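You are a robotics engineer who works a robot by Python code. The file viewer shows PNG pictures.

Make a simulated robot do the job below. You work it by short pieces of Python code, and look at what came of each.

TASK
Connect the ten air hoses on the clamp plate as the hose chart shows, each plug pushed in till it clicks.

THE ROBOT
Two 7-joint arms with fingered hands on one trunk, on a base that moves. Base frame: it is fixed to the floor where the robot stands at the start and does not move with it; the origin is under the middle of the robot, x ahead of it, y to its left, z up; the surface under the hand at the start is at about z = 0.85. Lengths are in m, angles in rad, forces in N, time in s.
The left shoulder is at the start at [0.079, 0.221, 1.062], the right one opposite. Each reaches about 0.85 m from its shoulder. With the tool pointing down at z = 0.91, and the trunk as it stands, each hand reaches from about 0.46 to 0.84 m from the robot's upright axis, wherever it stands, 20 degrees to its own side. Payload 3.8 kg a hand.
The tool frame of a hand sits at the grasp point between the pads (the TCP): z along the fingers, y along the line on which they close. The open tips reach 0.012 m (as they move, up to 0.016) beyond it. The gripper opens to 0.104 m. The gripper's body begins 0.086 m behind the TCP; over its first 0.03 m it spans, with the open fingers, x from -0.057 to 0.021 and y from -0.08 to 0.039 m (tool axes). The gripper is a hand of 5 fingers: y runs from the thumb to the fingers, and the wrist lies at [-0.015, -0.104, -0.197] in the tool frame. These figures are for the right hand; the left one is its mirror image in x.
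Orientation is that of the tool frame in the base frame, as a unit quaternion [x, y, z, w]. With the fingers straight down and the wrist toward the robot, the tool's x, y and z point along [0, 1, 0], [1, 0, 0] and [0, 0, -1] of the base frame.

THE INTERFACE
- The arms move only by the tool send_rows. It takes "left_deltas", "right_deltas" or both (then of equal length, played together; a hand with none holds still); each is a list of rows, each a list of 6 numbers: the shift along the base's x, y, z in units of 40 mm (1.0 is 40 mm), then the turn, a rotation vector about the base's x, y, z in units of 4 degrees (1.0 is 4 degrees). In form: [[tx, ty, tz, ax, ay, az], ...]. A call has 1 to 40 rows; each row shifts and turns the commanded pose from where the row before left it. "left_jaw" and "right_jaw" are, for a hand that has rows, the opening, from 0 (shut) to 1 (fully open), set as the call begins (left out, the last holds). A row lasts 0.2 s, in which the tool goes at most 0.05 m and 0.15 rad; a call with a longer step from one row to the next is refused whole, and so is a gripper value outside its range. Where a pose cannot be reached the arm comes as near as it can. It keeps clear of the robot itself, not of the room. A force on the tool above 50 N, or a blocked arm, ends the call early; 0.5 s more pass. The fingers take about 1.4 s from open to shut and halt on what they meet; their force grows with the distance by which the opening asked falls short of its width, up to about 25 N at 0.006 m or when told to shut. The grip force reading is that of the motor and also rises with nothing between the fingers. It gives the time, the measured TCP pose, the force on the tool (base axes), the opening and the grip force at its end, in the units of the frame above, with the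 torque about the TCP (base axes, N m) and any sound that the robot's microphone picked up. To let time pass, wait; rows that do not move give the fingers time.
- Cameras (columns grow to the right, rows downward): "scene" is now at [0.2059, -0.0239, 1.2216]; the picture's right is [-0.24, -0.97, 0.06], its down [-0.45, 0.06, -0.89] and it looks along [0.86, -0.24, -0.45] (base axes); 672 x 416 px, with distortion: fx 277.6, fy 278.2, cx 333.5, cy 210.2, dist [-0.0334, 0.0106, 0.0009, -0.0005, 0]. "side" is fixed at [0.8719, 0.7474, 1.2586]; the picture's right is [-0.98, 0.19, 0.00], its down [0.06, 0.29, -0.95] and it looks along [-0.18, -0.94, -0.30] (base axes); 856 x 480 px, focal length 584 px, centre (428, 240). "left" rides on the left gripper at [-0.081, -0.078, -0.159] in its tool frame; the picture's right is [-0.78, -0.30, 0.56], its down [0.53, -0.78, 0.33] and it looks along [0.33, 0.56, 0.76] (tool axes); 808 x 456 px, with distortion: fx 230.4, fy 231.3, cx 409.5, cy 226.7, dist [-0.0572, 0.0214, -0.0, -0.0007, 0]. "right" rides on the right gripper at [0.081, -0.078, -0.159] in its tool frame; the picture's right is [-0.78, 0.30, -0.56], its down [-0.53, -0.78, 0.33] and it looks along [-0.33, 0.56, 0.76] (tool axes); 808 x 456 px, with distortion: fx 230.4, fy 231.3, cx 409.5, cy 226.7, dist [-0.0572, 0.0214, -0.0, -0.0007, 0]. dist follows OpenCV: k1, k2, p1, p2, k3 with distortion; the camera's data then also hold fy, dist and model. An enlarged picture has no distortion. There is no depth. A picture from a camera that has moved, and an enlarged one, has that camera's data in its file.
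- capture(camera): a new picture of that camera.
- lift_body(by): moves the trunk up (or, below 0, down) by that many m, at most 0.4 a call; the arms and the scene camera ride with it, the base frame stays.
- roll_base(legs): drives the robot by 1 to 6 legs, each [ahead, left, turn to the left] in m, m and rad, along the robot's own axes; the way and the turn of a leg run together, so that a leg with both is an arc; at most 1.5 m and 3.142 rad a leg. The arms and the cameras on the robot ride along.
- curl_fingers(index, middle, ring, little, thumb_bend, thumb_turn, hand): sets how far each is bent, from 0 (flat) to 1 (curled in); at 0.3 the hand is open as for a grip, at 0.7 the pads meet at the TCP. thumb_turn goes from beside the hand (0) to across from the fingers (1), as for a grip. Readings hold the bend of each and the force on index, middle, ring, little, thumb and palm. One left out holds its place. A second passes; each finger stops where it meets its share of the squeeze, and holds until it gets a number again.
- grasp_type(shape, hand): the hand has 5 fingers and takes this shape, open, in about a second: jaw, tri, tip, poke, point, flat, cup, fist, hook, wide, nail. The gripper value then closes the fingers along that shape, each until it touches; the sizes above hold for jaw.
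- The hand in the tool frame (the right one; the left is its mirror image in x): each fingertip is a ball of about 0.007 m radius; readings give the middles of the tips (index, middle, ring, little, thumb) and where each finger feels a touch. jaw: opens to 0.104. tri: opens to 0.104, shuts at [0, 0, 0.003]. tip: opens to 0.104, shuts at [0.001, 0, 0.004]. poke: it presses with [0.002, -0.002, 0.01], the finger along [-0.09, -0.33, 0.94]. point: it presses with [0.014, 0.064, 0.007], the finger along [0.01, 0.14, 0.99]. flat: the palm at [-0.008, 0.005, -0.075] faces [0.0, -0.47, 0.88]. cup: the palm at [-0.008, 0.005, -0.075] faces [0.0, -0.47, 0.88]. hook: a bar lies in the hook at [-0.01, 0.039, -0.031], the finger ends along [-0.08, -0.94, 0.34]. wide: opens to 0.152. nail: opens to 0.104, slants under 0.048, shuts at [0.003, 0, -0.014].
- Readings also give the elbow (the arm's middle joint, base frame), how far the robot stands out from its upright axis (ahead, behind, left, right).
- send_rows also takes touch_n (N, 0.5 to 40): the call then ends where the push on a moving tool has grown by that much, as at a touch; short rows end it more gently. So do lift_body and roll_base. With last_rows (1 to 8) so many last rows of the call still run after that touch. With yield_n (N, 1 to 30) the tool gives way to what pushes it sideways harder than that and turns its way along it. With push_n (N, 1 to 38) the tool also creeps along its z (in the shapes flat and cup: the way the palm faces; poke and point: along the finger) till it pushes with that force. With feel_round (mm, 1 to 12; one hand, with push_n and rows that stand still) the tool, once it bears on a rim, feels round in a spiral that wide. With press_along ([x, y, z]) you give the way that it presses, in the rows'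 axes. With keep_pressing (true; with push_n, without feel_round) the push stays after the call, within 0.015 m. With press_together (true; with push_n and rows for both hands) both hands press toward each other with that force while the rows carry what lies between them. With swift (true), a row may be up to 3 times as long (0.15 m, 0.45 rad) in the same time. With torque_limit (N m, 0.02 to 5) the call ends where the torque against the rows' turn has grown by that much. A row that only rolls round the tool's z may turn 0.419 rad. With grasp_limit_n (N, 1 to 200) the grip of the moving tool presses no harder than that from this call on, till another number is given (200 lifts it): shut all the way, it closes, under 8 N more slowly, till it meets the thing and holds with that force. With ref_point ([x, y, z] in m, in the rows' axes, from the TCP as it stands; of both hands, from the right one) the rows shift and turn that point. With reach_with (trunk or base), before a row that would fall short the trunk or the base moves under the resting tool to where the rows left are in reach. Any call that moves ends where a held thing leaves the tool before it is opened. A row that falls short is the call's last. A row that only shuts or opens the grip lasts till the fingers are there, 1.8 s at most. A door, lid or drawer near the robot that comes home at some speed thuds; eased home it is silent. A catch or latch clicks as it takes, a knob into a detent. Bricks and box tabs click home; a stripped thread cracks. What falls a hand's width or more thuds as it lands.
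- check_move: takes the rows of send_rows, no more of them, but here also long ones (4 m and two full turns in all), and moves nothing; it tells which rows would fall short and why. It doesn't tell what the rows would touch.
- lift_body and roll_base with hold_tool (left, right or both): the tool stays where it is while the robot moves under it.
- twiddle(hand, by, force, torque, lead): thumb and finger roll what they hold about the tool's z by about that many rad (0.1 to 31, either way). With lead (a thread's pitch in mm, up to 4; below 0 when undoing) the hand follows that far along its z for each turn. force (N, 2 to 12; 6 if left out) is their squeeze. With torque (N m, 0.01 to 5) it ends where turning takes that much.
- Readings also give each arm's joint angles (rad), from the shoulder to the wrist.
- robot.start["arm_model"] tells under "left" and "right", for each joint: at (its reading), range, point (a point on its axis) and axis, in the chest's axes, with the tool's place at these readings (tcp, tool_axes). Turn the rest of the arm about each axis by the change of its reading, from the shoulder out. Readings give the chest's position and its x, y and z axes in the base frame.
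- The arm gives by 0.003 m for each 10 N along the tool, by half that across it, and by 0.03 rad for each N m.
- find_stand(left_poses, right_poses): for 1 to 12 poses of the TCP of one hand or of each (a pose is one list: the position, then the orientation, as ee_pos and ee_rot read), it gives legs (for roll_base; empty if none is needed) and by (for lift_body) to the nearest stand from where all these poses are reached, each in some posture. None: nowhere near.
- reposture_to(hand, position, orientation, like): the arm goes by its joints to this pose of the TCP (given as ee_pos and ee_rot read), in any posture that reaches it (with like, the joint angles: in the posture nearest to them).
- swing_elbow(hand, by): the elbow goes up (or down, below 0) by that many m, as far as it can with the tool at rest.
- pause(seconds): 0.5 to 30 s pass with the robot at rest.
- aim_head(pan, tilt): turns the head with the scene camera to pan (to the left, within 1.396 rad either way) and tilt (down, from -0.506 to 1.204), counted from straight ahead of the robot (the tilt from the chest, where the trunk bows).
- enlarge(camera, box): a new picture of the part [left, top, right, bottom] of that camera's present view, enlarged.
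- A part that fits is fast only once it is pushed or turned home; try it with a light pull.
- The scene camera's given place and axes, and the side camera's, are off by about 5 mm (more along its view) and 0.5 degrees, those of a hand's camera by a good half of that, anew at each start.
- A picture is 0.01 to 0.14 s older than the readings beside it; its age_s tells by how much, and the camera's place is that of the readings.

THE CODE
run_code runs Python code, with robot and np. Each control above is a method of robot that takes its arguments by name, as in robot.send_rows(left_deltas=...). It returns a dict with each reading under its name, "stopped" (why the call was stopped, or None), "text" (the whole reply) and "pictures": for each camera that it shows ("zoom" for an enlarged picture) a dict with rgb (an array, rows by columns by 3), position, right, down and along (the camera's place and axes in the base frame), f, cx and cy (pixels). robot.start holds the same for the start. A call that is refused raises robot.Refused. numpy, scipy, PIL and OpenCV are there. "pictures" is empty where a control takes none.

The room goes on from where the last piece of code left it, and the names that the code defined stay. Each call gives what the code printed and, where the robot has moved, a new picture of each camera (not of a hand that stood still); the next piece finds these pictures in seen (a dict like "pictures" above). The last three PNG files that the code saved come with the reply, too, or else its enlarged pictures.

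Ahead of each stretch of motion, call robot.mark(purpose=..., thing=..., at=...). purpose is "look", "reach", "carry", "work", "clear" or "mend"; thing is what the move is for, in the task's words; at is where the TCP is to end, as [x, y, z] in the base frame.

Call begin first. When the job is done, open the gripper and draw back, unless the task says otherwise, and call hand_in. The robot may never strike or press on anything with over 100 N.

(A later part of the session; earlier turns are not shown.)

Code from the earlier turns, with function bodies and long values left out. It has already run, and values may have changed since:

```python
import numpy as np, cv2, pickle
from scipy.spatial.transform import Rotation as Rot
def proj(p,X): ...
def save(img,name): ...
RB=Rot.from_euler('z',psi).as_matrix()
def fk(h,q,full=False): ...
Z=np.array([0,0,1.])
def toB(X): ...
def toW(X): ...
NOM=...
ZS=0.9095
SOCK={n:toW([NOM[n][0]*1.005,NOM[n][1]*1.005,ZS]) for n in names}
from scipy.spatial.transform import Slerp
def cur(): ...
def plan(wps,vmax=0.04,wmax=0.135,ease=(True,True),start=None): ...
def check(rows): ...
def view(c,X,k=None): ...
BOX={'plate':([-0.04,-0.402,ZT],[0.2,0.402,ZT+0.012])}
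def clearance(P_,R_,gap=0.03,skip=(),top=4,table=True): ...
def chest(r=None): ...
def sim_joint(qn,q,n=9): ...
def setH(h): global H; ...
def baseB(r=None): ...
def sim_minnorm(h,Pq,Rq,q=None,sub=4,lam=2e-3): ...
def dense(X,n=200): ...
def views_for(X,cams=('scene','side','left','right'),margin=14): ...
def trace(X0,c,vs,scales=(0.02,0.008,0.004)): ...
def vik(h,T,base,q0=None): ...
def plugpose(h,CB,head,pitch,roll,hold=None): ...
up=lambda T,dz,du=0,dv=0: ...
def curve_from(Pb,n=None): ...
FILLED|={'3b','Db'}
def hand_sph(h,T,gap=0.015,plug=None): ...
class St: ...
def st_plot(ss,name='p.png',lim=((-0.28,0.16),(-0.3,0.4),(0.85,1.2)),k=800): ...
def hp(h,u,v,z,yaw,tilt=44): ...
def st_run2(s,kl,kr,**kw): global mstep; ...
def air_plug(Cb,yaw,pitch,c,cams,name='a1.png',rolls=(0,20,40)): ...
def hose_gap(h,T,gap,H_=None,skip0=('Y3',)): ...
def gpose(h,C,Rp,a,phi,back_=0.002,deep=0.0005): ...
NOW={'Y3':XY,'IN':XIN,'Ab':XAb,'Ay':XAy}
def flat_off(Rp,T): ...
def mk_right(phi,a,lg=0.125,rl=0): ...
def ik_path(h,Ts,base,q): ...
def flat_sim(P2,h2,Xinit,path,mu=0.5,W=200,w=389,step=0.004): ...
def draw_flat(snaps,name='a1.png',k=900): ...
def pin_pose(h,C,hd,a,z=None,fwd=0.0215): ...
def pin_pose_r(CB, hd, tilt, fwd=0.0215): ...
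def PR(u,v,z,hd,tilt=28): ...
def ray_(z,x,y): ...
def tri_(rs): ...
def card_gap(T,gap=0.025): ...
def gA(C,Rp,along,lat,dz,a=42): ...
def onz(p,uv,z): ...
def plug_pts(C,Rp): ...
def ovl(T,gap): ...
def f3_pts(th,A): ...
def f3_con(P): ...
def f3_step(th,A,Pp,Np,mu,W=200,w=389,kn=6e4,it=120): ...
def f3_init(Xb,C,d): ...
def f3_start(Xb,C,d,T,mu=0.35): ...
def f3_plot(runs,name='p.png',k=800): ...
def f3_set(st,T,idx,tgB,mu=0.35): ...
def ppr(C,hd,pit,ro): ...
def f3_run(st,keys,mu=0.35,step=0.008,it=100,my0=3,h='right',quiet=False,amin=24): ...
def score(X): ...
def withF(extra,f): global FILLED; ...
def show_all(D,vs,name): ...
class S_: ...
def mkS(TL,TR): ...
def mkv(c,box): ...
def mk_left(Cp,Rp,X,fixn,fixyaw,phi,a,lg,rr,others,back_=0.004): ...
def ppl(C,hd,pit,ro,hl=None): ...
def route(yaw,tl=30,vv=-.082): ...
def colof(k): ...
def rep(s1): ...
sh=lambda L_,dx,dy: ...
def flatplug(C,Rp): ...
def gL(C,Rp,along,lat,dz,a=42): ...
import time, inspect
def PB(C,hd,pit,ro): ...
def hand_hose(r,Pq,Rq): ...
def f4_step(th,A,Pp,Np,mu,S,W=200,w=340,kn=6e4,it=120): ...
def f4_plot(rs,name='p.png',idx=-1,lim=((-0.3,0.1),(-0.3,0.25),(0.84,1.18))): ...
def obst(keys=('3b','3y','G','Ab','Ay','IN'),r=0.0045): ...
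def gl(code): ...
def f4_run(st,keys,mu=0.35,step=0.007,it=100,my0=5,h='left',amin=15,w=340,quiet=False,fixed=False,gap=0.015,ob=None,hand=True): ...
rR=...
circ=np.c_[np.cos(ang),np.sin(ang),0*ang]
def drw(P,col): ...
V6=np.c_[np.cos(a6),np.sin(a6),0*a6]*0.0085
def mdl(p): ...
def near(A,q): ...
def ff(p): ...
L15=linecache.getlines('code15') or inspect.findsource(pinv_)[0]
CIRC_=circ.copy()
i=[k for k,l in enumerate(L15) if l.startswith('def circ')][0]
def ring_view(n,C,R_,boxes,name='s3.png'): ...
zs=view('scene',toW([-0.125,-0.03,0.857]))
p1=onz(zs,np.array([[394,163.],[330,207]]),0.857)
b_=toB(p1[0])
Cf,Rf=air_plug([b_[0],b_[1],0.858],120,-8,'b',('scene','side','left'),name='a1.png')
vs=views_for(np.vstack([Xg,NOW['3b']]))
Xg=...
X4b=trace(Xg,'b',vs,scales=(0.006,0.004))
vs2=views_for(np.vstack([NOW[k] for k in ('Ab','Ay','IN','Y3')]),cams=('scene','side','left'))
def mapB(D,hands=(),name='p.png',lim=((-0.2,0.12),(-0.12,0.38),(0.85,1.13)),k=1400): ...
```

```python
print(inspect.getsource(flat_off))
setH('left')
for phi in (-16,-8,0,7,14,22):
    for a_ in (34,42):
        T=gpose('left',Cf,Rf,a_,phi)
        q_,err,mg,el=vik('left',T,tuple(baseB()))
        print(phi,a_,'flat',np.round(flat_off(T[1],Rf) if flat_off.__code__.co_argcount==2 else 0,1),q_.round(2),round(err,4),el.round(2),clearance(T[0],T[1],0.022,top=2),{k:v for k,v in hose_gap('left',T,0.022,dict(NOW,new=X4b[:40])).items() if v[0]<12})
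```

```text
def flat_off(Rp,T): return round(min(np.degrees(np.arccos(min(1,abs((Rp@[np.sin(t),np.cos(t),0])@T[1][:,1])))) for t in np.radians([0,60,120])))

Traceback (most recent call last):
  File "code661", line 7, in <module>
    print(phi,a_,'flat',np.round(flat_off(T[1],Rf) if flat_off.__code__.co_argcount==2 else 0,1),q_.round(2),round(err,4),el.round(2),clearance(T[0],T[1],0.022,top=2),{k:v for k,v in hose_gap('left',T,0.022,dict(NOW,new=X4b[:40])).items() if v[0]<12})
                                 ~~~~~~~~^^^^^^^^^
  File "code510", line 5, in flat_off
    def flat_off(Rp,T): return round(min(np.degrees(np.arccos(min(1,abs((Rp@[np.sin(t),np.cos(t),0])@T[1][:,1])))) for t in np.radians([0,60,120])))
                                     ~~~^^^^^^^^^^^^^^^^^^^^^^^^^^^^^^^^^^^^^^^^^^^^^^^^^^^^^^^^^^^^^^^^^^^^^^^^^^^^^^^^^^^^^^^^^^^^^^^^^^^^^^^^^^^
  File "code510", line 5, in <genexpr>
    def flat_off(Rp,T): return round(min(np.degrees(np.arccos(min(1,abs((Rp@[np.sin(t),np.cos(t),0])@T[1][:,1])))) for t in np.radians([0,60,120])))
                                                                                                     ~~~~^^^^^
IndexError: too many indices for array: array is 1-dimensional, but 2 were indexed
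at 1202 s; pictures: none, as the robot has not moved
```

```python
for phi in (-16,-8,0,7,14,22):
    for a_ in (34,42):
        T=gpose('left',Cf,Rf,a_,phi)
        q_,err,mg,el=vik('left',T,tuple(baseB()))
        print(phi,a_,'flat',flat_off(Rf,T),q_.round(2),round(err,4),el.round(2),clearance(T[0],T[1],0.022,top=2),{k:v for k,v in hose_gap('left',T,0.022,dict(NOW,new=X4b[:40])).items() if v[0]<12})
for yaw,tilt in ((-70,28),(-80,28),(-90,28),(-80,40)):
    T=hp('left',0,.172,ZS+0.015,yaw,tilt)
    for b_ in (tuple(baseB()),(-.683,-.2,0),(-.683,-.1,0)):
        q_,err,mg,el=vik('left',T,b_); print(yaw,tilt,np.round(b_,2),q_.round(2),round(err,4),el.round(2))
```

```text
-16 34 flat 30 [ 1.01  0.3  -0.71  1.13  0.02 -1.87  0.48] 0.0 [-0.4  -0.04  1.02] [(-0.0064, 'valves', 'idxE'), (-0.0003, 'table', 'idxT')] {}
-16 42 flat 30 [ 1.    0.38 -0.71  1.22  0.16 -1.85  0.58] 0.0 [-0.41 -0.02  1.02] [(-0.0016, 'valves', 'idxE'), (-0.0003, 'table', 'idxT')] {}
-8 34 flat 22 [ 0.92  0.25 -0.62  1.2  -0.21 -1.87  0.52] 0.0 [-0.41 -0.05  0.99] [(-0.001, 'valves', 'idxE'), (0.002, 'table', 'idxT')] {}
-8 42 flat 22 [ 0.9   0.33 -0.61  1.3  -0.07 -1.85  0.6 ] 0.0 [-0.42 -0.03  0.99] [(0.002, 'table', 'idxT'), (0.0066, 'valves', 'idxE')] {}
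0 34 flat 14 [ 0.84  0.19 -0.55  1.25 -0.42 -1.84  0.55] 0.0 [-0.43 -0.07  0.98] [(0.0044, 'table', 'idxT'), (0.0059, 'valves', 'idxE')] {}
0 42 flat 14 [ 0.8   0.26 -0.52  1.36 -0.31 -1.82  0.62] 0.0 [-0.44 -0.05  0.97] [(0.0044, 'table', 'idxT'), (0.0147, 'valves', 'idxE')] {}
7 34 flat 7 [ 0.78  0.15 -0.5   1.27 -0.59 -1.81  0.61] 0.0 [-0.44 -0.08  0.96] [(0.0029, 'table', 'thT'), (0.012, 'valves', 'idxE')] {}
7 42 flat 7 [ 0.73  0.2  -0.47  1.4  -0.49 -1.78  0.65] 0.0 [-0.45 -0.06  0.96] [(0.0029, 'table', 'thT'), (0.0158, 'table', 'th1')] {}
14 34 flat 0 [ 0.74  0.11 -0.48  1.27 -0.74 -1.78  0.68] 0.0 [-0.45 -0.09  0.95] [(0.0007, 'table', 'thT'), (0.0108, 'table', 'th1')] {}
14 42 flat 0 [ 0.68  0.16 -0.45  1.41 -0.65 -1.74  0.71] 0.0 [-0.46 -0.08  0.94] [(0.0007, 'table', 'thT'), (0.0126, 'table', 'th1')] {}
22 34 flat 8 [ 0.71  0.08 -0.48  1.26 -0.88 -1.75  0.78] 0.0 [-0.45 -0.1   0.95] [(-0.0017, 'table', 'thT'), (0.0071, 'table', 'th1')] {}
22 42 flat 8 [ 0.64  0.12 -0.45  1.41 -0.81 -1.7   0.81] 0.0 [-0.47 -0.09  0.94] [(-0.0017, 'table', 'thT'), (0.0088, 'table', 'th1')] {}
-70 28 [-0.68 -0.33 -0.66] [ 0.85  0.52 -0.01  1.15  0.06 -1.21  1.19] 0.0 [-0.45  0.04  1.01]
-70 28 [-0.68 -0.2   0.  ] [ 0.8   0.4  -0.19  1.37 -0.05 -1.4   1.42] 0.0 [-0.45  0.13  0.98]
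-70 28 [-0.68 -0.1   0.  ] [ 0.83  0.29 -0.36  1.41 -0.14 -1.51  1.58] 0.0 [-0.43  0.19  0.98]
-80 28 [-0.68 -0.33 -0.66] [ 0.88  0.44  0.02  1.13 -0.14 -1.28  1.34] 0.0 [-0.43  0.02  1.01]
-80 28 [-0.68 -0.2   0.  ] [ 0.84  0.31 -0.17  1.31 -0.23 -1.47  1.54] 0.0 [-0.43  0.1   0.99]
-80 28 [-0.68 -0.1   0.  ] [ 0.87  0.2  -0.34  1.33 -0.29 -1.59  1.7 ] 0.0 [-0.42  0.17  0.98]
-90 28 [-0.68 -0.33 -0.66] [ 0.94  0.36  0.04  1.06 -0.33 -1.35  1.49] 0.0 [-0.42 -0.01  1.01]
-90 28 [-0.68 -0.2   0.  ] [ 0.89  0.22 -0.15  1.22 -0.39 -1.54  1.67] 0.0 [-0.42  0.08  0.99]
-90 28 [-0.68 -0.1   0.  ] [ 0.92  0.11 -0.32  1.22 -0.42 -1.66  1.82] 0.0 [-0.41  0.14  0.99]
-80 40 [-0.68 -0.33 -0.66] [ 0.72  0.45  0.09  1.28 -0.09 -1.13  1.45] 0.0 [-0.46  0.02  0.98]
-80 40 [-0.68 -0.2   0.  ] [ 0.69  0.32 -0.12  1.46 -0.24 -1.31  1.67] 0.0 [-0.47  0.11  0.96]
-80 40 [-0.68 -0.1   0.  ] [ 0.72  0.22 -0.3   1.49 -0.35 -1.44  1.82] 0.0 [-0.45  0.17  0.96]
at 1202 s; pictures: none, as the robot has not moved
```

```python
t0=time.time()
s0=mk_left(Cf,Rf,X4b[::-1].copy(),'4b',0,12,42,0.15,0,('Ab','Ay','IN','Y3'),back_=0.002)
print(time.time()-t0)
def HL(u,v,z,yaw,tilt): return hp('left',u,v,z,yaw,tilt)
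g0_=s0.T['left']
K1=[up(g0_,0.03),HL(-.13,.03,.96,-58,0),HL(-.10,.14,1.0,-75,28),HL(-.02,.195,1.0,-80,32),HL(.006,.176,.975,-80,30),HL(0,.172,ZS+.04,-80,30),HL(0,.172,ZS+.015,-80,30)]
e=g0_[1][:,1]@RB; print('ey heading',np.degrees(np.arctan2(e[1],e[0])),(g0_[1][:,2]@RB).round(2))
s1=st_run2(s0,K1,[],my0=6); print(time.time()-t0)
st_plot(s1.snap[1:]+[s1],lim=((-0.25,0.12),(-0.28,0.38),(0.85,1.17)),k=750)
```

```text
0.15 0 [-84. -93.] [ 0. -0.] rms 0.015 [-0.004 -0.271  0.959] [-0.014 -0.261  0.975] [-0. -0.  1.]
0.8965742588043213
ey heading 36.8558311461943 [-0.16  0.51 -0.85]
   L my [0, 2, 3, 2, 6, 7, 7, 5, 0, -4, -7] end m [-7, -6, 13] a 57
   n 138 max {'Y3-new': (349, 138), 'new-new': (52, 101), 'IN-Lth': (214, 135), 'Ab-Lring': (170, 136), 'Ay-Lidx': (155, 139), 'IN-new': (77, 138), 'Ab-Llit': (70, 137)}
   end {'Y3-new': 312, 'IN-new': 60, 'Ay-Lidx': 143, 'IN-Lth': 204, 'Ab-Lring': 155, 'Ab-Llit': 40, 'Y3-Lwrist': 13} shift {'Ab': 0.03, 'Ay': 0.02, 'IN': 0.03, 'Y3': 0.04}
7.526961088180542
at 1202 s; pictures: p.png
```

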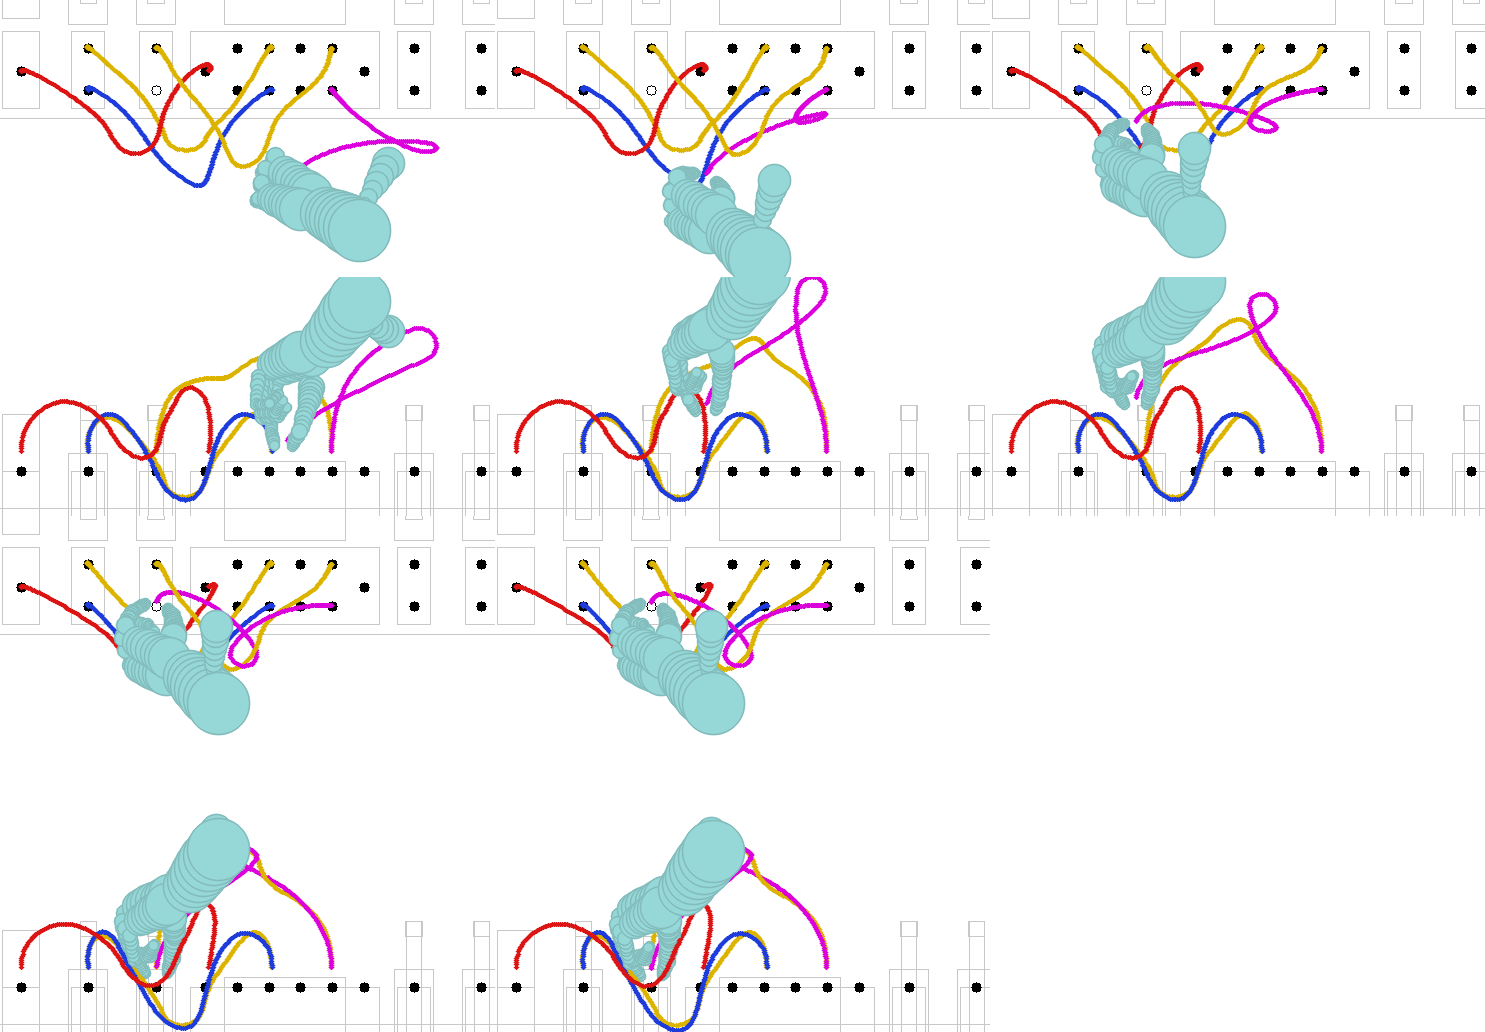

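```python
def tiltof(s):
    d=(s.T['left'][1]@s.hold['left'][1][:,2])@RB; return d.round(2)
KS={
'a':[up(g0_,0.025),HL(-.17,.0,.92,-70,15),HL(-.19,.11,.97,-90,50),HL(-.10,.19,1.0,-95,60),HL(-.01,.19,.995,-92,45),HL(.004,.174,ZS+.045,-90,32)],
'b':[up(g0_,0.025),HL(-.17,.0,.92,-75,20),HL(-.19,.11,.97,-100,55),HL(-.10,.19,1.0,-108,65),HL(-.01,.19,.995,-105,48),HL(.004,.174,ZS+.045,-100,32)],
'c':[up(g0_,0.025),HL(-.17,.0,.92,-70,15),HL(-.19,.11,.97,-80,55),HL(-.10,.19,1.0,-82,68),HL(-.01,.19,.995,-80,50),HL(.004,.174,ZS+.045,-80,34)],
}
SS={}
for k,K in KS.items():
    for my0 in (4,8):
        print(k,my0); SS[k,my0]=st_run2(s0,K,[],my0=my0); print('   pin',tiltof(SS[k,my0]))
st_plot([SS[k,4].snap[3] for k in KS]+[SS[k,4] for k in KS],lim=((-0.25,0.12),(-0.28,0.38),(0.85,1.17)),k=750)
```

```text
a 4
   L my [0, 3, 3, 4, 6, 7, 6, 4, 2, 1, -7] end m [5, -6, 10] a 92
   n 171 max {'Y3-new': (623, 170), 'new-new': (156, 175), 'IN-Lth': (176, 170)}
   end {'Y3-new': 464, 'new-new': 145, 'Ab-IN': 15, 'IN-Y3': 24, 'IN-Lth': 166, 'Ab-Lmid': 21, 'Ay-Lidx': 14} shift {'Ab': 0.01, 'Ay': 0.0, 'IN': 0.02, 'Y3': 0.03}
   pin [-0.86  0.   -0.51]
a 8
   L my [0, 3, 3, 4, 9, 10, 9, 7, 3, 1, -3] end m [1, -3, 14] a 78
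   n 171 max {'new-new': (142, 177), 'Y3-new': (324, 172), 'IN-Lth': (180, 177)}
   end {'Y3-new': 308, 'new-new': 139, 'IN-Lth': 169, 'Ab-Lmid': 17, 'Ay-Lidx': 14} shift {'Ab': 0.01, 'Ay': 0.0, 'IN': 0.02, 'Y3': 0.03}
   pin [-0.71  0.   -0.7 ]
b 4
   L my [0, 3, 3, 5, 6, 6, 5, 2, -1, -1, -4] end m [6, -4, 15] a 97
   n 178 max {'Y3-new': (407, 180), 'new-new': (161, 179), 'IN-Lth': (211, 182)}
   end {'Y3-new': 380, 'new-new': 154, 'IN-Lth': 199, 'Y3-Lth': 28, 'Ay-Lidx': 11} shift {'Ab': 0.01, 'Ay': 0.0, 'IN': 0.03, 'Y3': 0.04}
   pin [-0.89 -0.16 -0.42]
b 8
   L my [0, 3, 3, 5, 9, 9, 8, 3, -2, -5, -5] end m [-4, -5, 17] a 64
   n 178 max {'new-new': (150, 185), 'Y3-new': (179, 183), 'IN-Lth': (211, 183)}
   end {'new-new': 150, 'Y3-new': 177, 'Ab-IN': 12, 'IN-Lth': 210, 'Ay-Lidx': 12, 'Y3-Lth': 19} shift {'Ab': 0.01, 'Ay': 0.0, 'IN': 0.03, 'Y3': 0.02}
   pin [-0.52 -0.09 -0.85]
c 4
   L my [0, 3, 3, 5, 7, 7, 5, 4, -1, 0, -1] end m [9, -1, 11] a 111
   n 173 max {'Y3-new': (173, 159), 'new-new': (153, 176), 'IN-Lth': (168, 172), 'Ab-Lmid': (106, 167), 'Ab-Lring': (165, 171)}
   end {'new-new': 145, 'Ab-IN': 15, 'IN-Lth': 159, 'Ab-Lring': 87, 'Ay-Lidx': 16} shift {'Ab': 0.01, 'Ay': 0.0, 'IN': 0.02, 'Y3': 0.0}
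   pin [-0.96  0.17 -0.22]
c 8
   L my [0, 3, 3, 5, 10, 11, 9, 8, 4, 2, -8] end m [4, -8, 5] a 93
   n 173 max {'IN-Y3': (95, 177), 'new-new': (138, 178), 'Y3-new': (667, 171), 'IN-Lth': (136, 176), 'Ab-Lmid': (63, 167), 'Ab-Lring': (172, 172)}
   end {'Y3-new': 564, 'new-new': 132, 'IN-Y3': 89, 'Ab-IN': 10, 'IN-Lth': 100, 'Ab-Lring': 87, 'Ay-Lidx': 16} shift {'Ab': 0.01, 'Ay': 0.0, 'IN': 0.02, 'Y3': 0.03}
   pin [-0.85  0.15 -0.51]
at 1202 s; pictures: p.png
```

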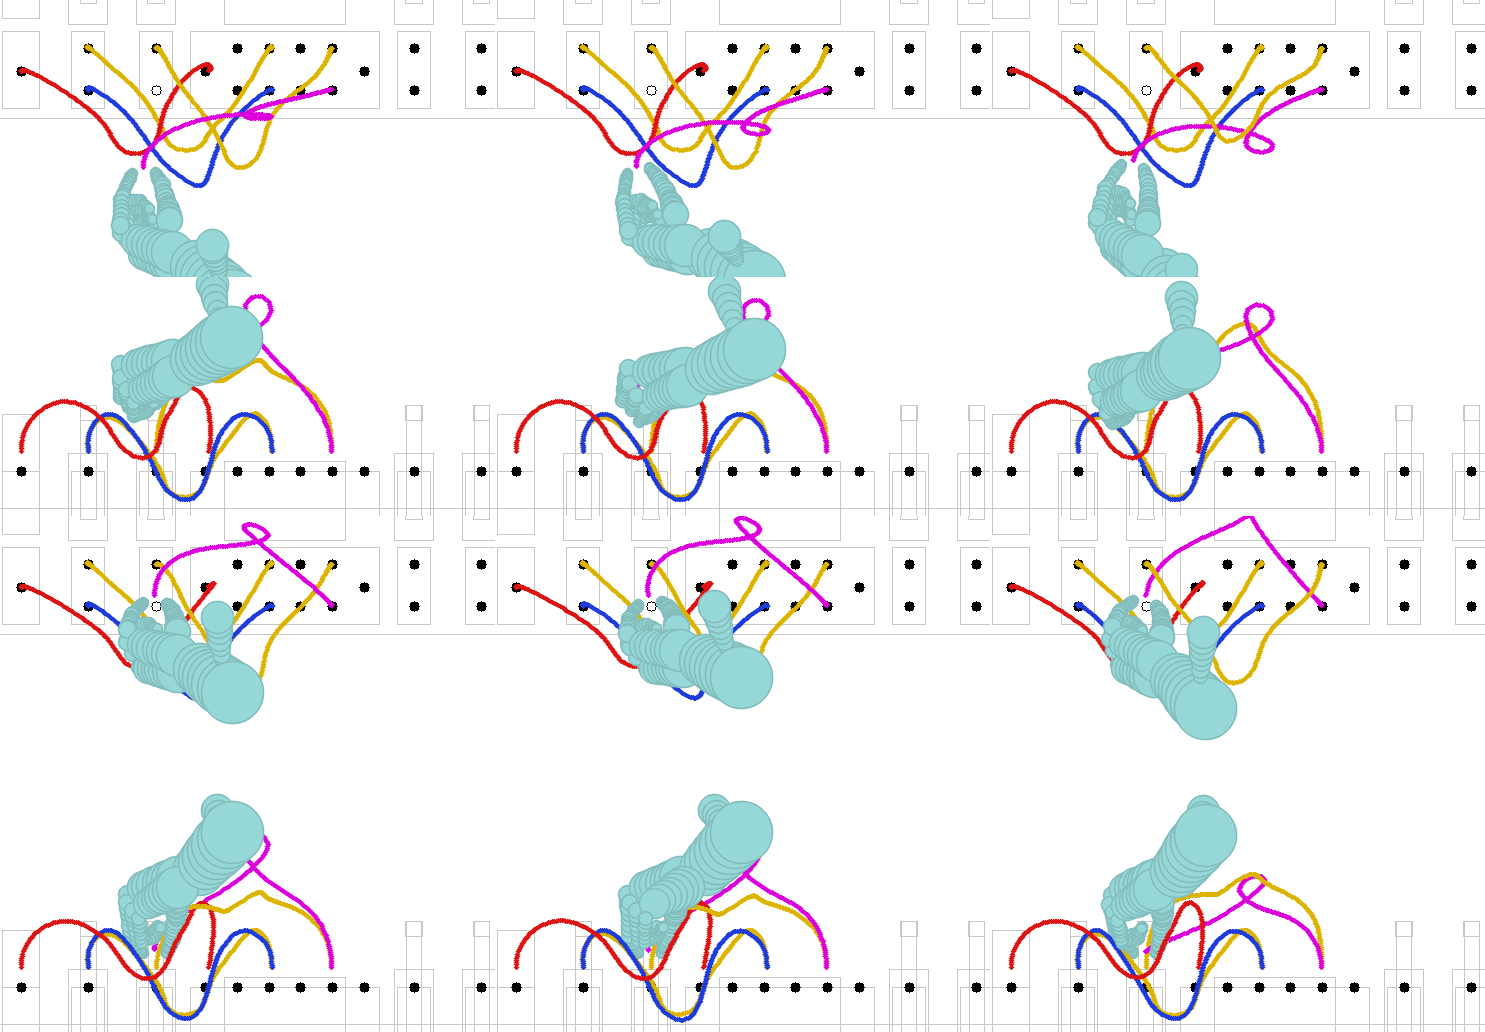

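```python
import os; print(os.cpu_count())
hlF=s0.hold['left']
def PF(C,hd,pit,ro): return plugpose('left',C,hd,pit,ro,hlF)
print([np.round(x,3) for x in (PF(toB(Cf),123,17,12)[0]-g0_[0],Rot.from_matrix(PF(toB(Cf),123,17,12)[1]@g0_[1].T).as_rotvec())])
KS={
'd':[up(g0_,0.02),PF([-.2,0.0,.885],130,8,15),PF([-.27,.11,.9],115,0,20),PF([-.22,.19,.94],85,12,60),PF([-.13,.21,.985],60,36,100),PF([-.04,.2,1.0],50,65,128),HL(.004,.174,ZS+.045,-90,30)],
'e':[up(g0_,0.02),PF([-.2,0.0,.885],130,8,-10),PF([-.27,.11,.9],115,0,-20),PF([-.22,.19,.94],85,12,30),PF([-.13,.21,.985],60,36,85),PF([-.04,.2,1.0],50,65,120),HL(.004,.174,ZS+.045,-90,30)],
'f':[up(g0_,0.02),PF([-.19,0.02,.895],115,5,35),PF([-.2,.14,.93],85,5,70),PF([-.13,.21,.985],55,30,105),PF([-.04,.2,1.0],45,62,135),HL(.004,.174,ZS+.045,-95,30)],
}
for k,K in KS.items():
    for my0 in (6,):
        print(k,my0); SS[k,my0]=st_run2(s0,K,[],my0=my0); print('   pin',tiltof(SS[k,my0]))
st_plot([SS[k,6].snap[i] for i in (2,3) for k in KS]+[SS[k,6] for k in KS],lim=((-0.3,0.12),(-0.28,0.38),(0.85,1.17)),k=620)
```

```text
2
[array([-0., -0., -0.]), array([ 0.007,  0.002, -0.004])]
d 6
   L my [0, 0, -1, -1, 2, 7, 7, 6, 1, -3, -7] end m [-8, -6, 16] a 55
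   n 217 max {'new-new': (144, 224), 'Y3-new': (67, 197), 'IN-Lth': (181, 224)}
   end {'new-new': 144, 'Ab-IN': 11, 'Y3-new': 47, 'IN-Lth': 181, 'new-Lwrist': 17, 'Ay-Lidx': 13, 'Ab-Lmid': 13} shift {'Ab': 0.01, 'Ay': 0.0, 'IN': 0.02, 'Y3': 0.09}
   pin [-0.43 -0.   -0.9 ]
e 6
   L my [0, 0, -1, -2, 0, 5, 7, 6, 2, -3, -7] end m [-8, -7, 16] a 57
   n 234 max {'Y3-new': (66, 213), 'new-new': (143, 232), 'IN-Lth': (181, 239)}
   end {'Y3-new': 58, 'new-new': 138, 'IN-Lth': 172, 'Ay-Lidx': 13, 'Ab-Lmid': 12} shift {'Ab': 0.01, 'Ay': 0.0, 'IN': 0.02, 'Y3': 0.08}
   pin [-0.46  0.   -0.89]
f 6
   L my [0, 0, 0, 2, 5, 7, 7, 4, -1, -4, -7] end m [-9, -7, 16] a 52
   n 191 max {'new-new': (150, 193), 'Y3-new': (73, 188), 'IN-Lth': (183, 188)}
   end {'new-new': 147, 'Y3-new': 70, 'IN-Lth': 179, 'new-Lwrist': 21, 'Ay-Lidx': 13} shift {'Ab': 0.01, 'Ay': 0.0, 'IN': 0.02, 'Y3': 0.1}
   pin [-0.37 -0.03 -0.93]
at 1202 s; pictures: p.png
```

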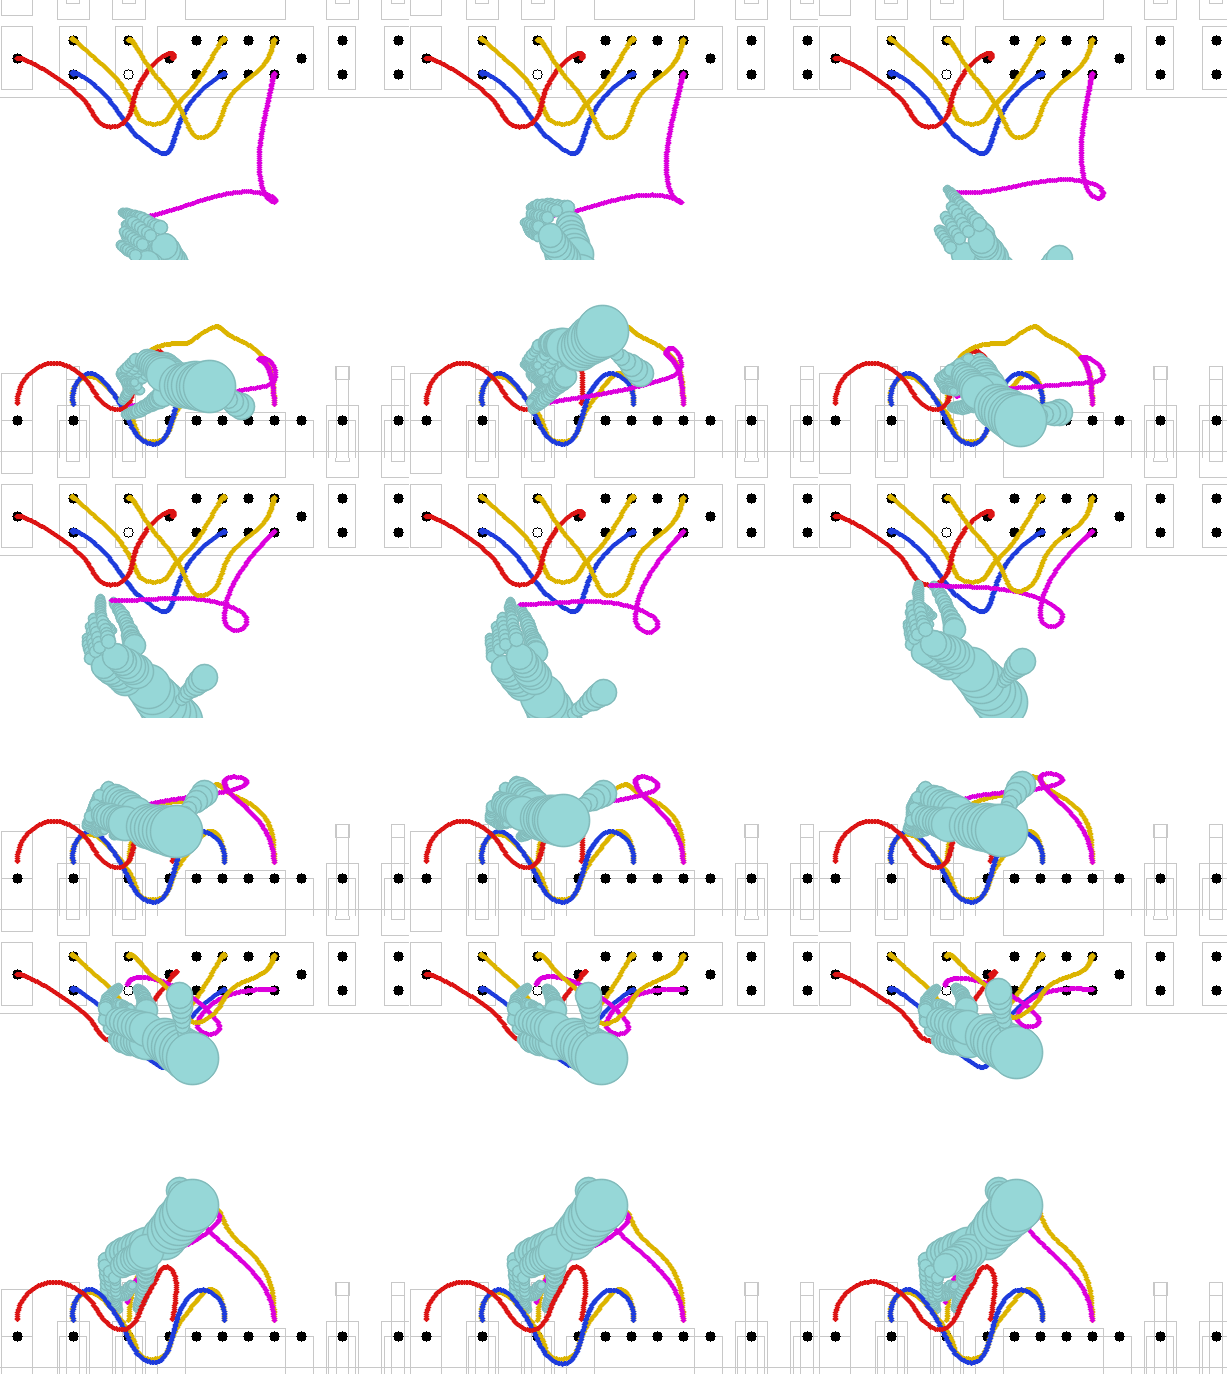

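```python
KS={
'g':[up(g0_,0.02),PF([-.16,.02,.905],118,10,35),PF([-.165,.12,.965],105,20,75),PF([-.1,.2,1.0],95,50,92),PF([-.02,.195,1.0],92,78,97),HL(.004,.174,ZS+.045,-97,42)],
'h':[up(g0_,0.02),PF([-.16,.02,.905],122,10,35),PF([-.165,.12,.965],115,20,80),PF([-.1,.2,1.0],105,50,98),PF([-.02,.195,1.0],95,78,100),HL(.004,.174,ZS+.045,-100,42)],
'i':[up(g0_,0.02),PF([-.17,.02,.90],122,0,35),PF([-.19,.14,.95],110,0,80),PF([-.11,.23,.985],95,25,100),PF([-.02,.21,.995],85,60,108),HL(.004,.174,ZS+.045,-100,42)],
}
for k,K in KS.items():
    print(k); SS[k,'np']=st_run2(s0,K,[],piv=False); print('   pin',tiltof(SS[k,'np']))
st_plot([SS[k,'np'].snap[i] for i in (2,3) for k in KS]+[SS[k,'np'] for k in KS],lim=((-0.3,0.12),(-0.28,0.38),(0.85,1.2)),k=620)
```

```text
g
   L my [0, 0, 0, 0, 0, 1, 2, 2, -2, -5, -6] end m [-9, -5, 13] a 42
   n 154 max {'new-new': (188, 150), 'new-Lcam': (64, 126), 'Y3-new': (240, 154), 'new-Lwrist': (44, 159), 'IN-Lth': (239, 158), 'Ab-Lmid': (50, 152)}
   end {'new-new': 169, 'Y3-new': 227, 'Ab-IN': 15, 'IN-Lth': 237, 'Ab-Lmid': 44, 'new-Lwrist': 35, 'Ay-Lidx': 16} shift {'Ab': 0.01, 'Ay': 0.0, 'IN': 0.03, 'Y3': 0.06}
   pin [-0.  0. -1.]
h
   L my [0, 0, -1, -2, -2, -2, -2, 0, -2, -6, -6] end m [-9, -6, 13] a 42
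   n 157 max {'new-new': (201, 159), 'new-Lcam': (113, 131), 'Y3-new': (280, 161), 'new-Lwrist': (55, 159), 'IN-Lth': (257, 157), 'Ab-Lmid': (44, 158), 'Y3-Lcam': (49, 161)}
   end {'Y3-new': 216, 'new-new': 166, 'Ab-IN': 18, 'IN-Lth': 251, 'Ab-Lmid': 40, 'new-Lwrist': 49, 'Ay-Lidx': 12} shift {'Ab': 0.02, 'Ay': 0.0, 'IN': 0.03, 'Y3': 0.07}
   pin [-0. -0. -1.]
i
   L my [0, 0, -2, -2, -1, 0, 0, -2, -1, -1, -6] end m [-10, -6, 14] a 42
   n 180 max {'new-new': (175, 148), 'new-Lcam': (97, 150), 'Y3-new': (70, 187), 'Ab-LPLUG': (747, 175), 'Y3-Lcam': (174, 172), 'Ab-Ay': (337, 175), 'IN-Lth': (241, 187), 'Ay-LPLUG': (364, 174), 'Ay-Lidx': (70, 187)}
   end {'new-new': 151, 'Ab-Ay': 140, 'Y3-new': 70, 'Ab-LPLUG': 392, 'IN-Lth': 241, 'Ay-Lidx': 70, 'new-Lwrist': 36, 'Y3-Lcam': 46} shift {'Ab': 0.08, 'Ay': 0.05, 'IN': 0.03, 'Y3': 0.07}
   pin [-0.  0. -1.]
at 1202 s; pictures: p.png
```

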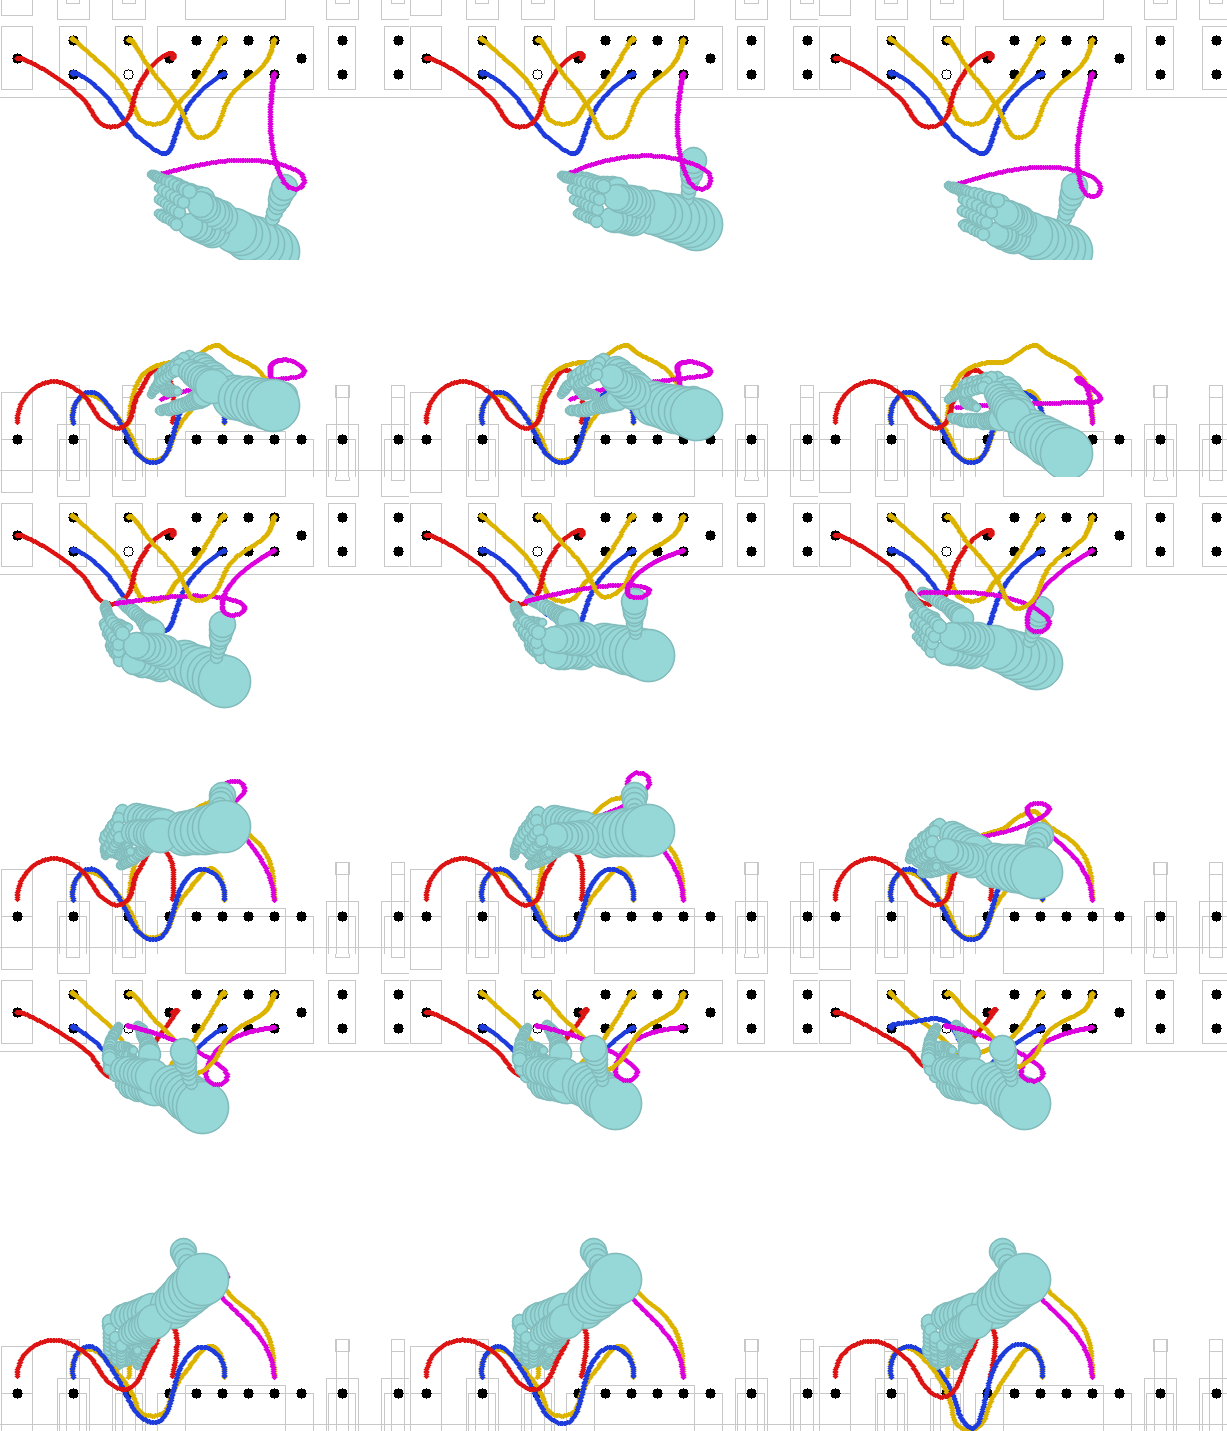

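```python
KJ=[up(g0_,0.02),PF([-.16,.02,.905],114,10,35),PF([-.165,.12,.965],98,22,75),PF([-.11,.195,1.005],87,50,95),PF([-.03,.192,1.01],85,76,99),HL(.009,.18,.988,-92,42),HL(.006,.173,ZS+.045,-90,40),HL(0,.172,ZS+.015,-90,38)]
s0b=mk_left(Cf,Rf,X4b[::-1].copy(),'4b',0,12,42,0.135,0,('Ab','Ay','IN','Y3'),back_=0.002)
RJ=[]
for s_,my0 in ((s0,3.5),(s0,7),(s0b,5)):
    RJ.append(st_run2(s_,KJ,[],my0=my0)); print('   pin',tiltof(RJ[-1]))
st_plot([r_.snap[i] for i in (2,3) for r_ in RJ]+RJ,lim=((-0.3,0.12),(-0.28,0.38),(0.85,1.2)),k=620)
rows,Pq,Rq=plan(KJ,vmax=0.02,wmax=0.1,start=g0_); q0=vik('left',g0_,tuple(baseB()))[0]
Q=sim_minnorm('left',Pq,Rq,q=q0); c_,C_=chest()
for i in range(0,len(Pq),3):
    el=toB(c_+C_@fk('left',Q[i],True)[2][3])
    print(i,toB(Pq[i]).round(3),Q[i].round(2),'elbow',el.round(2),clearance(Pq[i],Rq[i],0.015,top=2))
```

```text
0.135 0 [-84. -93.] [ 0. -0.] rms 0.021 [-0.01  -0.276  0.949] [-0.014 -0.261  0.975] [-1.  1.  1.]
   L my [0, 0, 0, 1, 3, 4, 4, 1, -1, -3, -4] end m [-10, -4, 11] a 34
   n 168 max {'Ab-IN': (54, 172), 'new-new': (140, 149), 'Y3-new': (136, 169), 'IN-Lth': (324, 172), 'Ab-Lmid': (185, 173), 'Ab-Lring': (43, 170), 'Ay-Lidx': (201, 166)}
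   end {'new-new': 108, 'Y3-new': 110, 'Ab-IN': 24, 'IN-Lth': 317, 'Ay-Lidx': 148, 'Ab-Lmid': 165, 'Ab-Llit': 26} shift {'Ab': 0.03, 'Ay': 0.02, 'IN': 0.03, 'Y3': 0.03}
   pin [ 0.07  0.   -1.  ]
   L my [0, 0, 0, 1, 3, 4, 4, 1, -1, -3, -7] end m [-9, -7, 12] a 42
   n 168 max {'Ab-IN': (58, 168), 'new-new': (139, 150), 'new-Lcam': (45, 175), 'Y3-new': (149, 174), 'IN-Lth': (328, 168), 'Ab-Lmid': (218, 172), 'Ab-Lring': (43, 169), 'Ay-Lidx': (157, 167)}
   end {'Y3-new': 148, 'new-new': 116, 'Ab-IN': 31, 'IN-Lth': 321, 'Ab-Lmid': 163, 'Ay-Lidx': 148, 'new-Lcam': 45, 'new-Lwrist': 16, 'Ab-Lring': 17} shift {'Ab': 0.03, 'Ay': 0.02, 'IN': 0.03, 'Y3': 0.03}
   pin [-0.07  0.   -1.  ]
   L my [1, 4, 3, 3, 3, 3, 4, 0, -3, -5, -5] end m [-9, -5, 11] a 38
   n 168 max {'Ab-IN': (56, 175), 'new-fix': (51, 17), 'new-Lcam': (56, 106), 'new-new': (136, 147), 'Y3-new': (145, 168), 'IN-Lth': (325, 168), 'Ab-Lmid': (198, 171), 'Ab-Lring': (44, 174), 'Ay-Lidx': (154, 167)}
   end {'Ab-IN': 56, 'new-new': 104, 'Y3-new': 140, 'IN-Lth': 324, 'Ab-Lmid': 194, 'Ay-Lidx': 144, 'new-Lcam': 23} shift {'Ab': 0.03, 'Ay': 0.02, 'IN': 0.03, 'Y3': 0.03}
   pin [-0.01  0.   -1.  ]
0 [-0.104 -0.048  0.874] [ 0.7   0.17 -0.45  1.43 -0.61 -1.77  0.68] elbow [-0.46 -0.07  0.95] [(0.0114, 'table', 'thT'), (0.0234, 'table', 'th1')]
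3 [-0.127 -0.028  0.895] [ 0.59  0.28 -0.51  1.64 -0.72 -1.77  0.71] elbow [-0.49 -0.04  0.93] [(0.0306, 'table', 'thT'), (0.0399, 'table', 'th1')]
6 [-0.159  0.014  0.907] [ 0.42  0.46 -0.53  1.83 -0.83 -1.71  0.81] elbow [-0.53  0.01  0.93] [(0.0398, 'table', 'thT'), (0.0454, 'table', 'th1')]
9 [-0.164  0.052  0.927] [ 0.29  0.59 -0.46  1.93 -0.9  -1.59  1.07] elbow [-0.57  0.04  0.93] [(0.0576, 'table', 'thT'), (0.0612, 'table', 'th1')]
12 [-0.166  0.091  0.952] [ 0.18  0.7  -0.38  1.97 -0.97 -1.49  1.36] elbow [-0.59  0.07  0.95] [(0.0786, 'table', 'wristE'), (0.081, 'table', 'thT')]
15 [-0.165  0.13   0.975] [ 0.11  0.76 -0.26  1.97 -0.98 -1.43  1.63] elbow [-0.61  0.09  0.96] [(0.0823, 'table', 'wristE'), (0.1035, 'table', 'thT')]
18 [-0.143  0.172  0.996] [ 0.16  0.75 -0.13  1.92 -0.81 -1.34  1.74] elbow [-0.6   0.09  0.96] [(0.1195, 'table', 'wristE'), (0.1258, 'table', 'thT')]
21 [-0.108  0.192  1.009] [ 0.31  0.68 -0.07  1.81 -0.67 -1.29  1.8 ] elbow [-0.56  0.07  0.96] [(0.1105, 'B', 'thT'), (0.1227, 'plugAb', 'idxT')]
24 [-0.06   0.192  1.013] [ 0.56  0.58 -0.06  1.63 -0.48 -1.32  1.73] elbow [-0.5   0.05  0.97] [(0.092, 'B', 'thT'), (0.0923, 'plugAb', 'idxT')]
27 [-0.013  0.188  1.009] [ 0.79  0.49 -0.04  1.38 -0.32 -1.32  1.68] elbow [-0.45  0.03  0.99] [(0.0745, 'plugAb', 'idxT'), (0.0753, 'plugBy', 'thT')]
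30 [0.005 0.174 0.968] [ 0.84  0.45 -0.02  1.24 -0.22 -1.28  1.66] elbow [-0.44  0.02  1.  ] [(0.0379, 'plugBy', 'thT'), (0.0427, 'plugIN', 'thT')]
33 [-0.002  0.172  0.928] [ 0.79  0.44 -0.02  1.22 -0.22 -1.25  1.66] elbow [-0.45  0.02  0.99] [(0.0071, 'B', 'idxT'), (0.0261, 'valves', 'th0')]
at 1202 s; pictures: p.png
```

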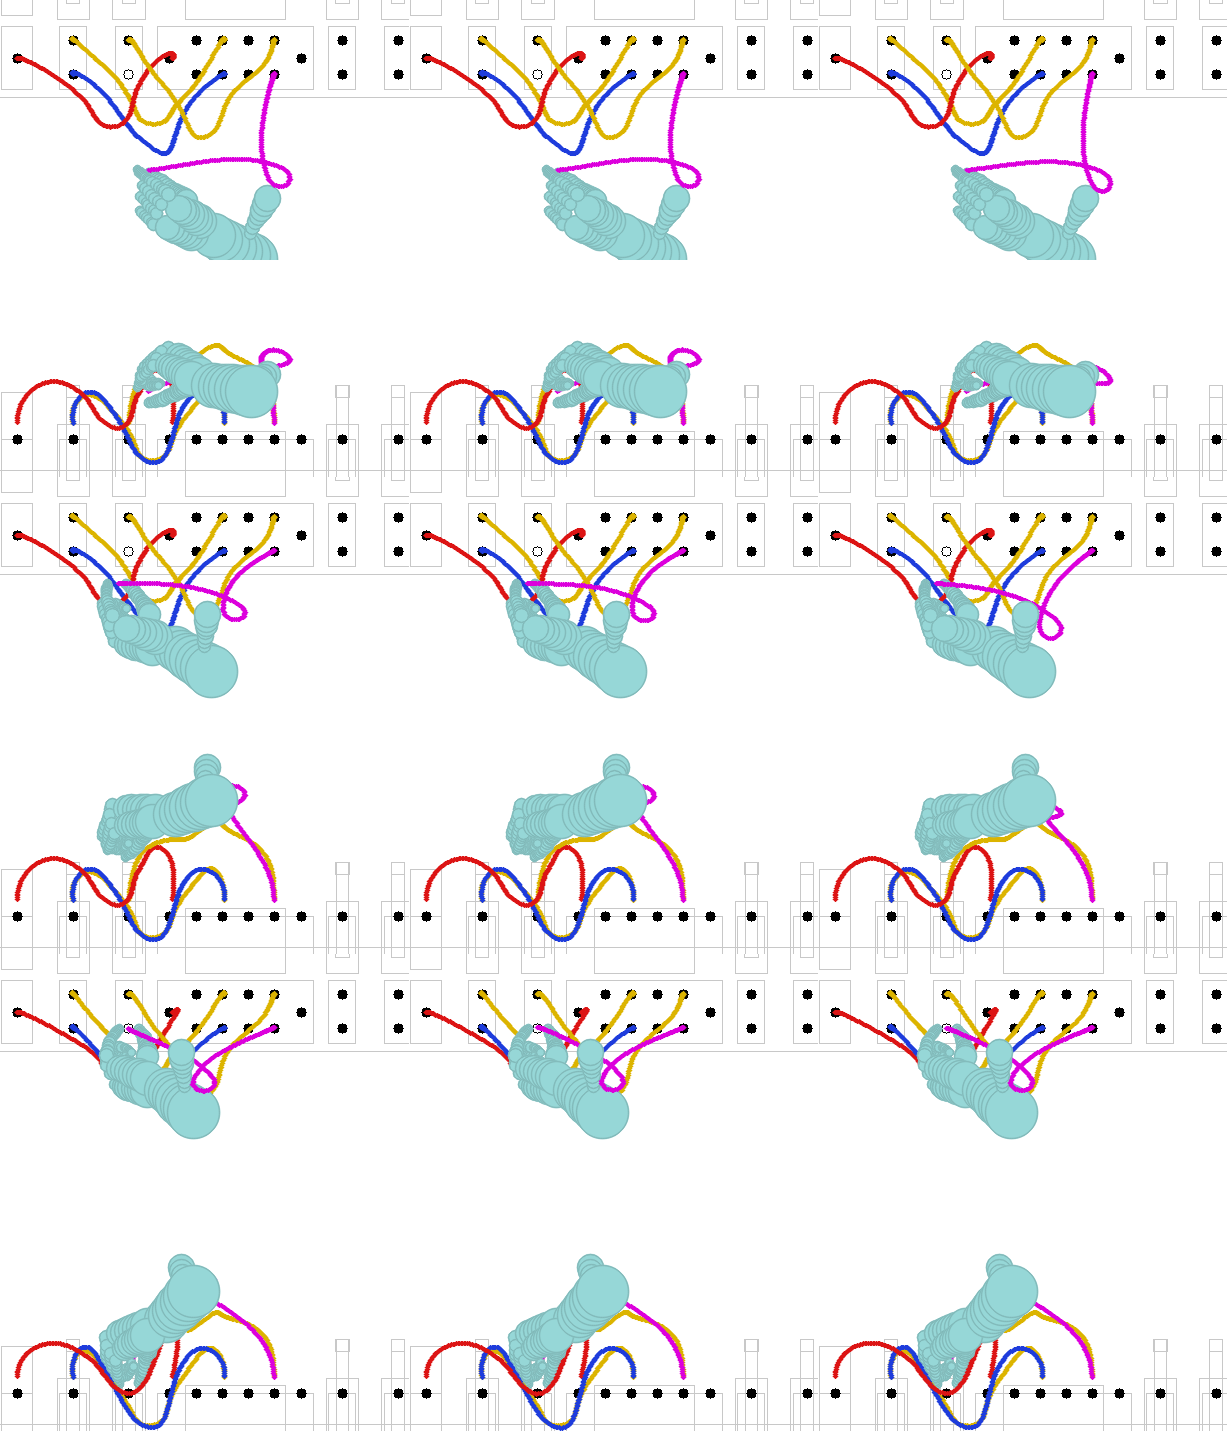

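```python
setH('left')
gF=gpose('left',Cf,Rf,42,11,0.002,0.0005); hvF=(gF[0]+Z*0.014-gF[1][:,2]*0.004,gF[1])
P_,R_=cur()
mid=(toW([-.128,-.035,.935]),Slerp([0,1],Rot.from_matrix([R_,gF[1]]))(0.6).as_matrix())
rows,Pq,Rq=plan([mid,hvF],vmax=0.025,wmax=0.11)
Q=sim_minnorm('left',Pq,Rq)
for i in range(0,len(Pq),2): print(toB(Pq[i]).round(3),Q[i].round(2),clearance(Pq[i],Rq[i],0.022,top=2),{k:v for k,v in hose_gap('left',(Pq[i],Rq[i]),0.022,dict(NOW,new=X4b[:41])).items() if v[0]<20})
c=check(rows)
```

```text
[-0.11  -0.029  0.974] [ 0.73  0.15 -0.2   1.72 -0.53 -2.01  1.51] [(0.0945, 'valves', 'thT'), (0.0958, 'plug3b', 'idxT')] {}
[-0.118 -0.03   0.964] [ 0.72  0.19 -0.25  1.73 -0.52 -2.01  1.37] [(0.0956, 'valves', 'idxT'), (0.1003, 'plug3b', 'idxT')] {}
[-0.124 -0.032  0.953] [ 0.71  0.23 -0.3   1.72 -0.5  -2.01  1.23] [(0.0901, 'table', 'thT'), (0.0948, 'valves', 'idxT')] {}
[-0.128 -0.034  0.941] [ 0.71  0.26 -0.36  1.69 -0.48 -2.    1.09] [(0.0778, 'table', 'thT'), (0.092, 'valves', 'idxT')] {'G': (7, 'Lcam')}
[-0.127 -0.037  0.925] [ 0.72  0.29 -0.44  1.65 -0.46 -1.98  0.97] [(0.0617, 'table', 'thT'), (0.0765, 'table', 'th1')] {'G': (16, 'Lcam')}
[-0.119 -0.043  0.904] [ 0.74  0.3  -0.51  1.57 -0.44 -1.92  0.86] [(0.0407, 'table', 'thT'), (0.0544, 'table', 'th1')] {}
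[-0.106 -0.048  0.885] [ 0.78  0.28 -0.58  1.46 -0.43 -1.86  0.77] [(0.0227, 'table', 'thT'), (0.0353, 'table', 'th1')] {}
14 rows: every row is in reach
left fingertips at the last pose, as now bent (base frame): [[0.743, -0.23, 0.881], [0.722, -0.258, 0.924], [0.713, -0.25, 0.939], [0.708, -0.246, 0.95], [0.71, -0.243, 0.875]]
at 1202 s; pictures: scene, side
```

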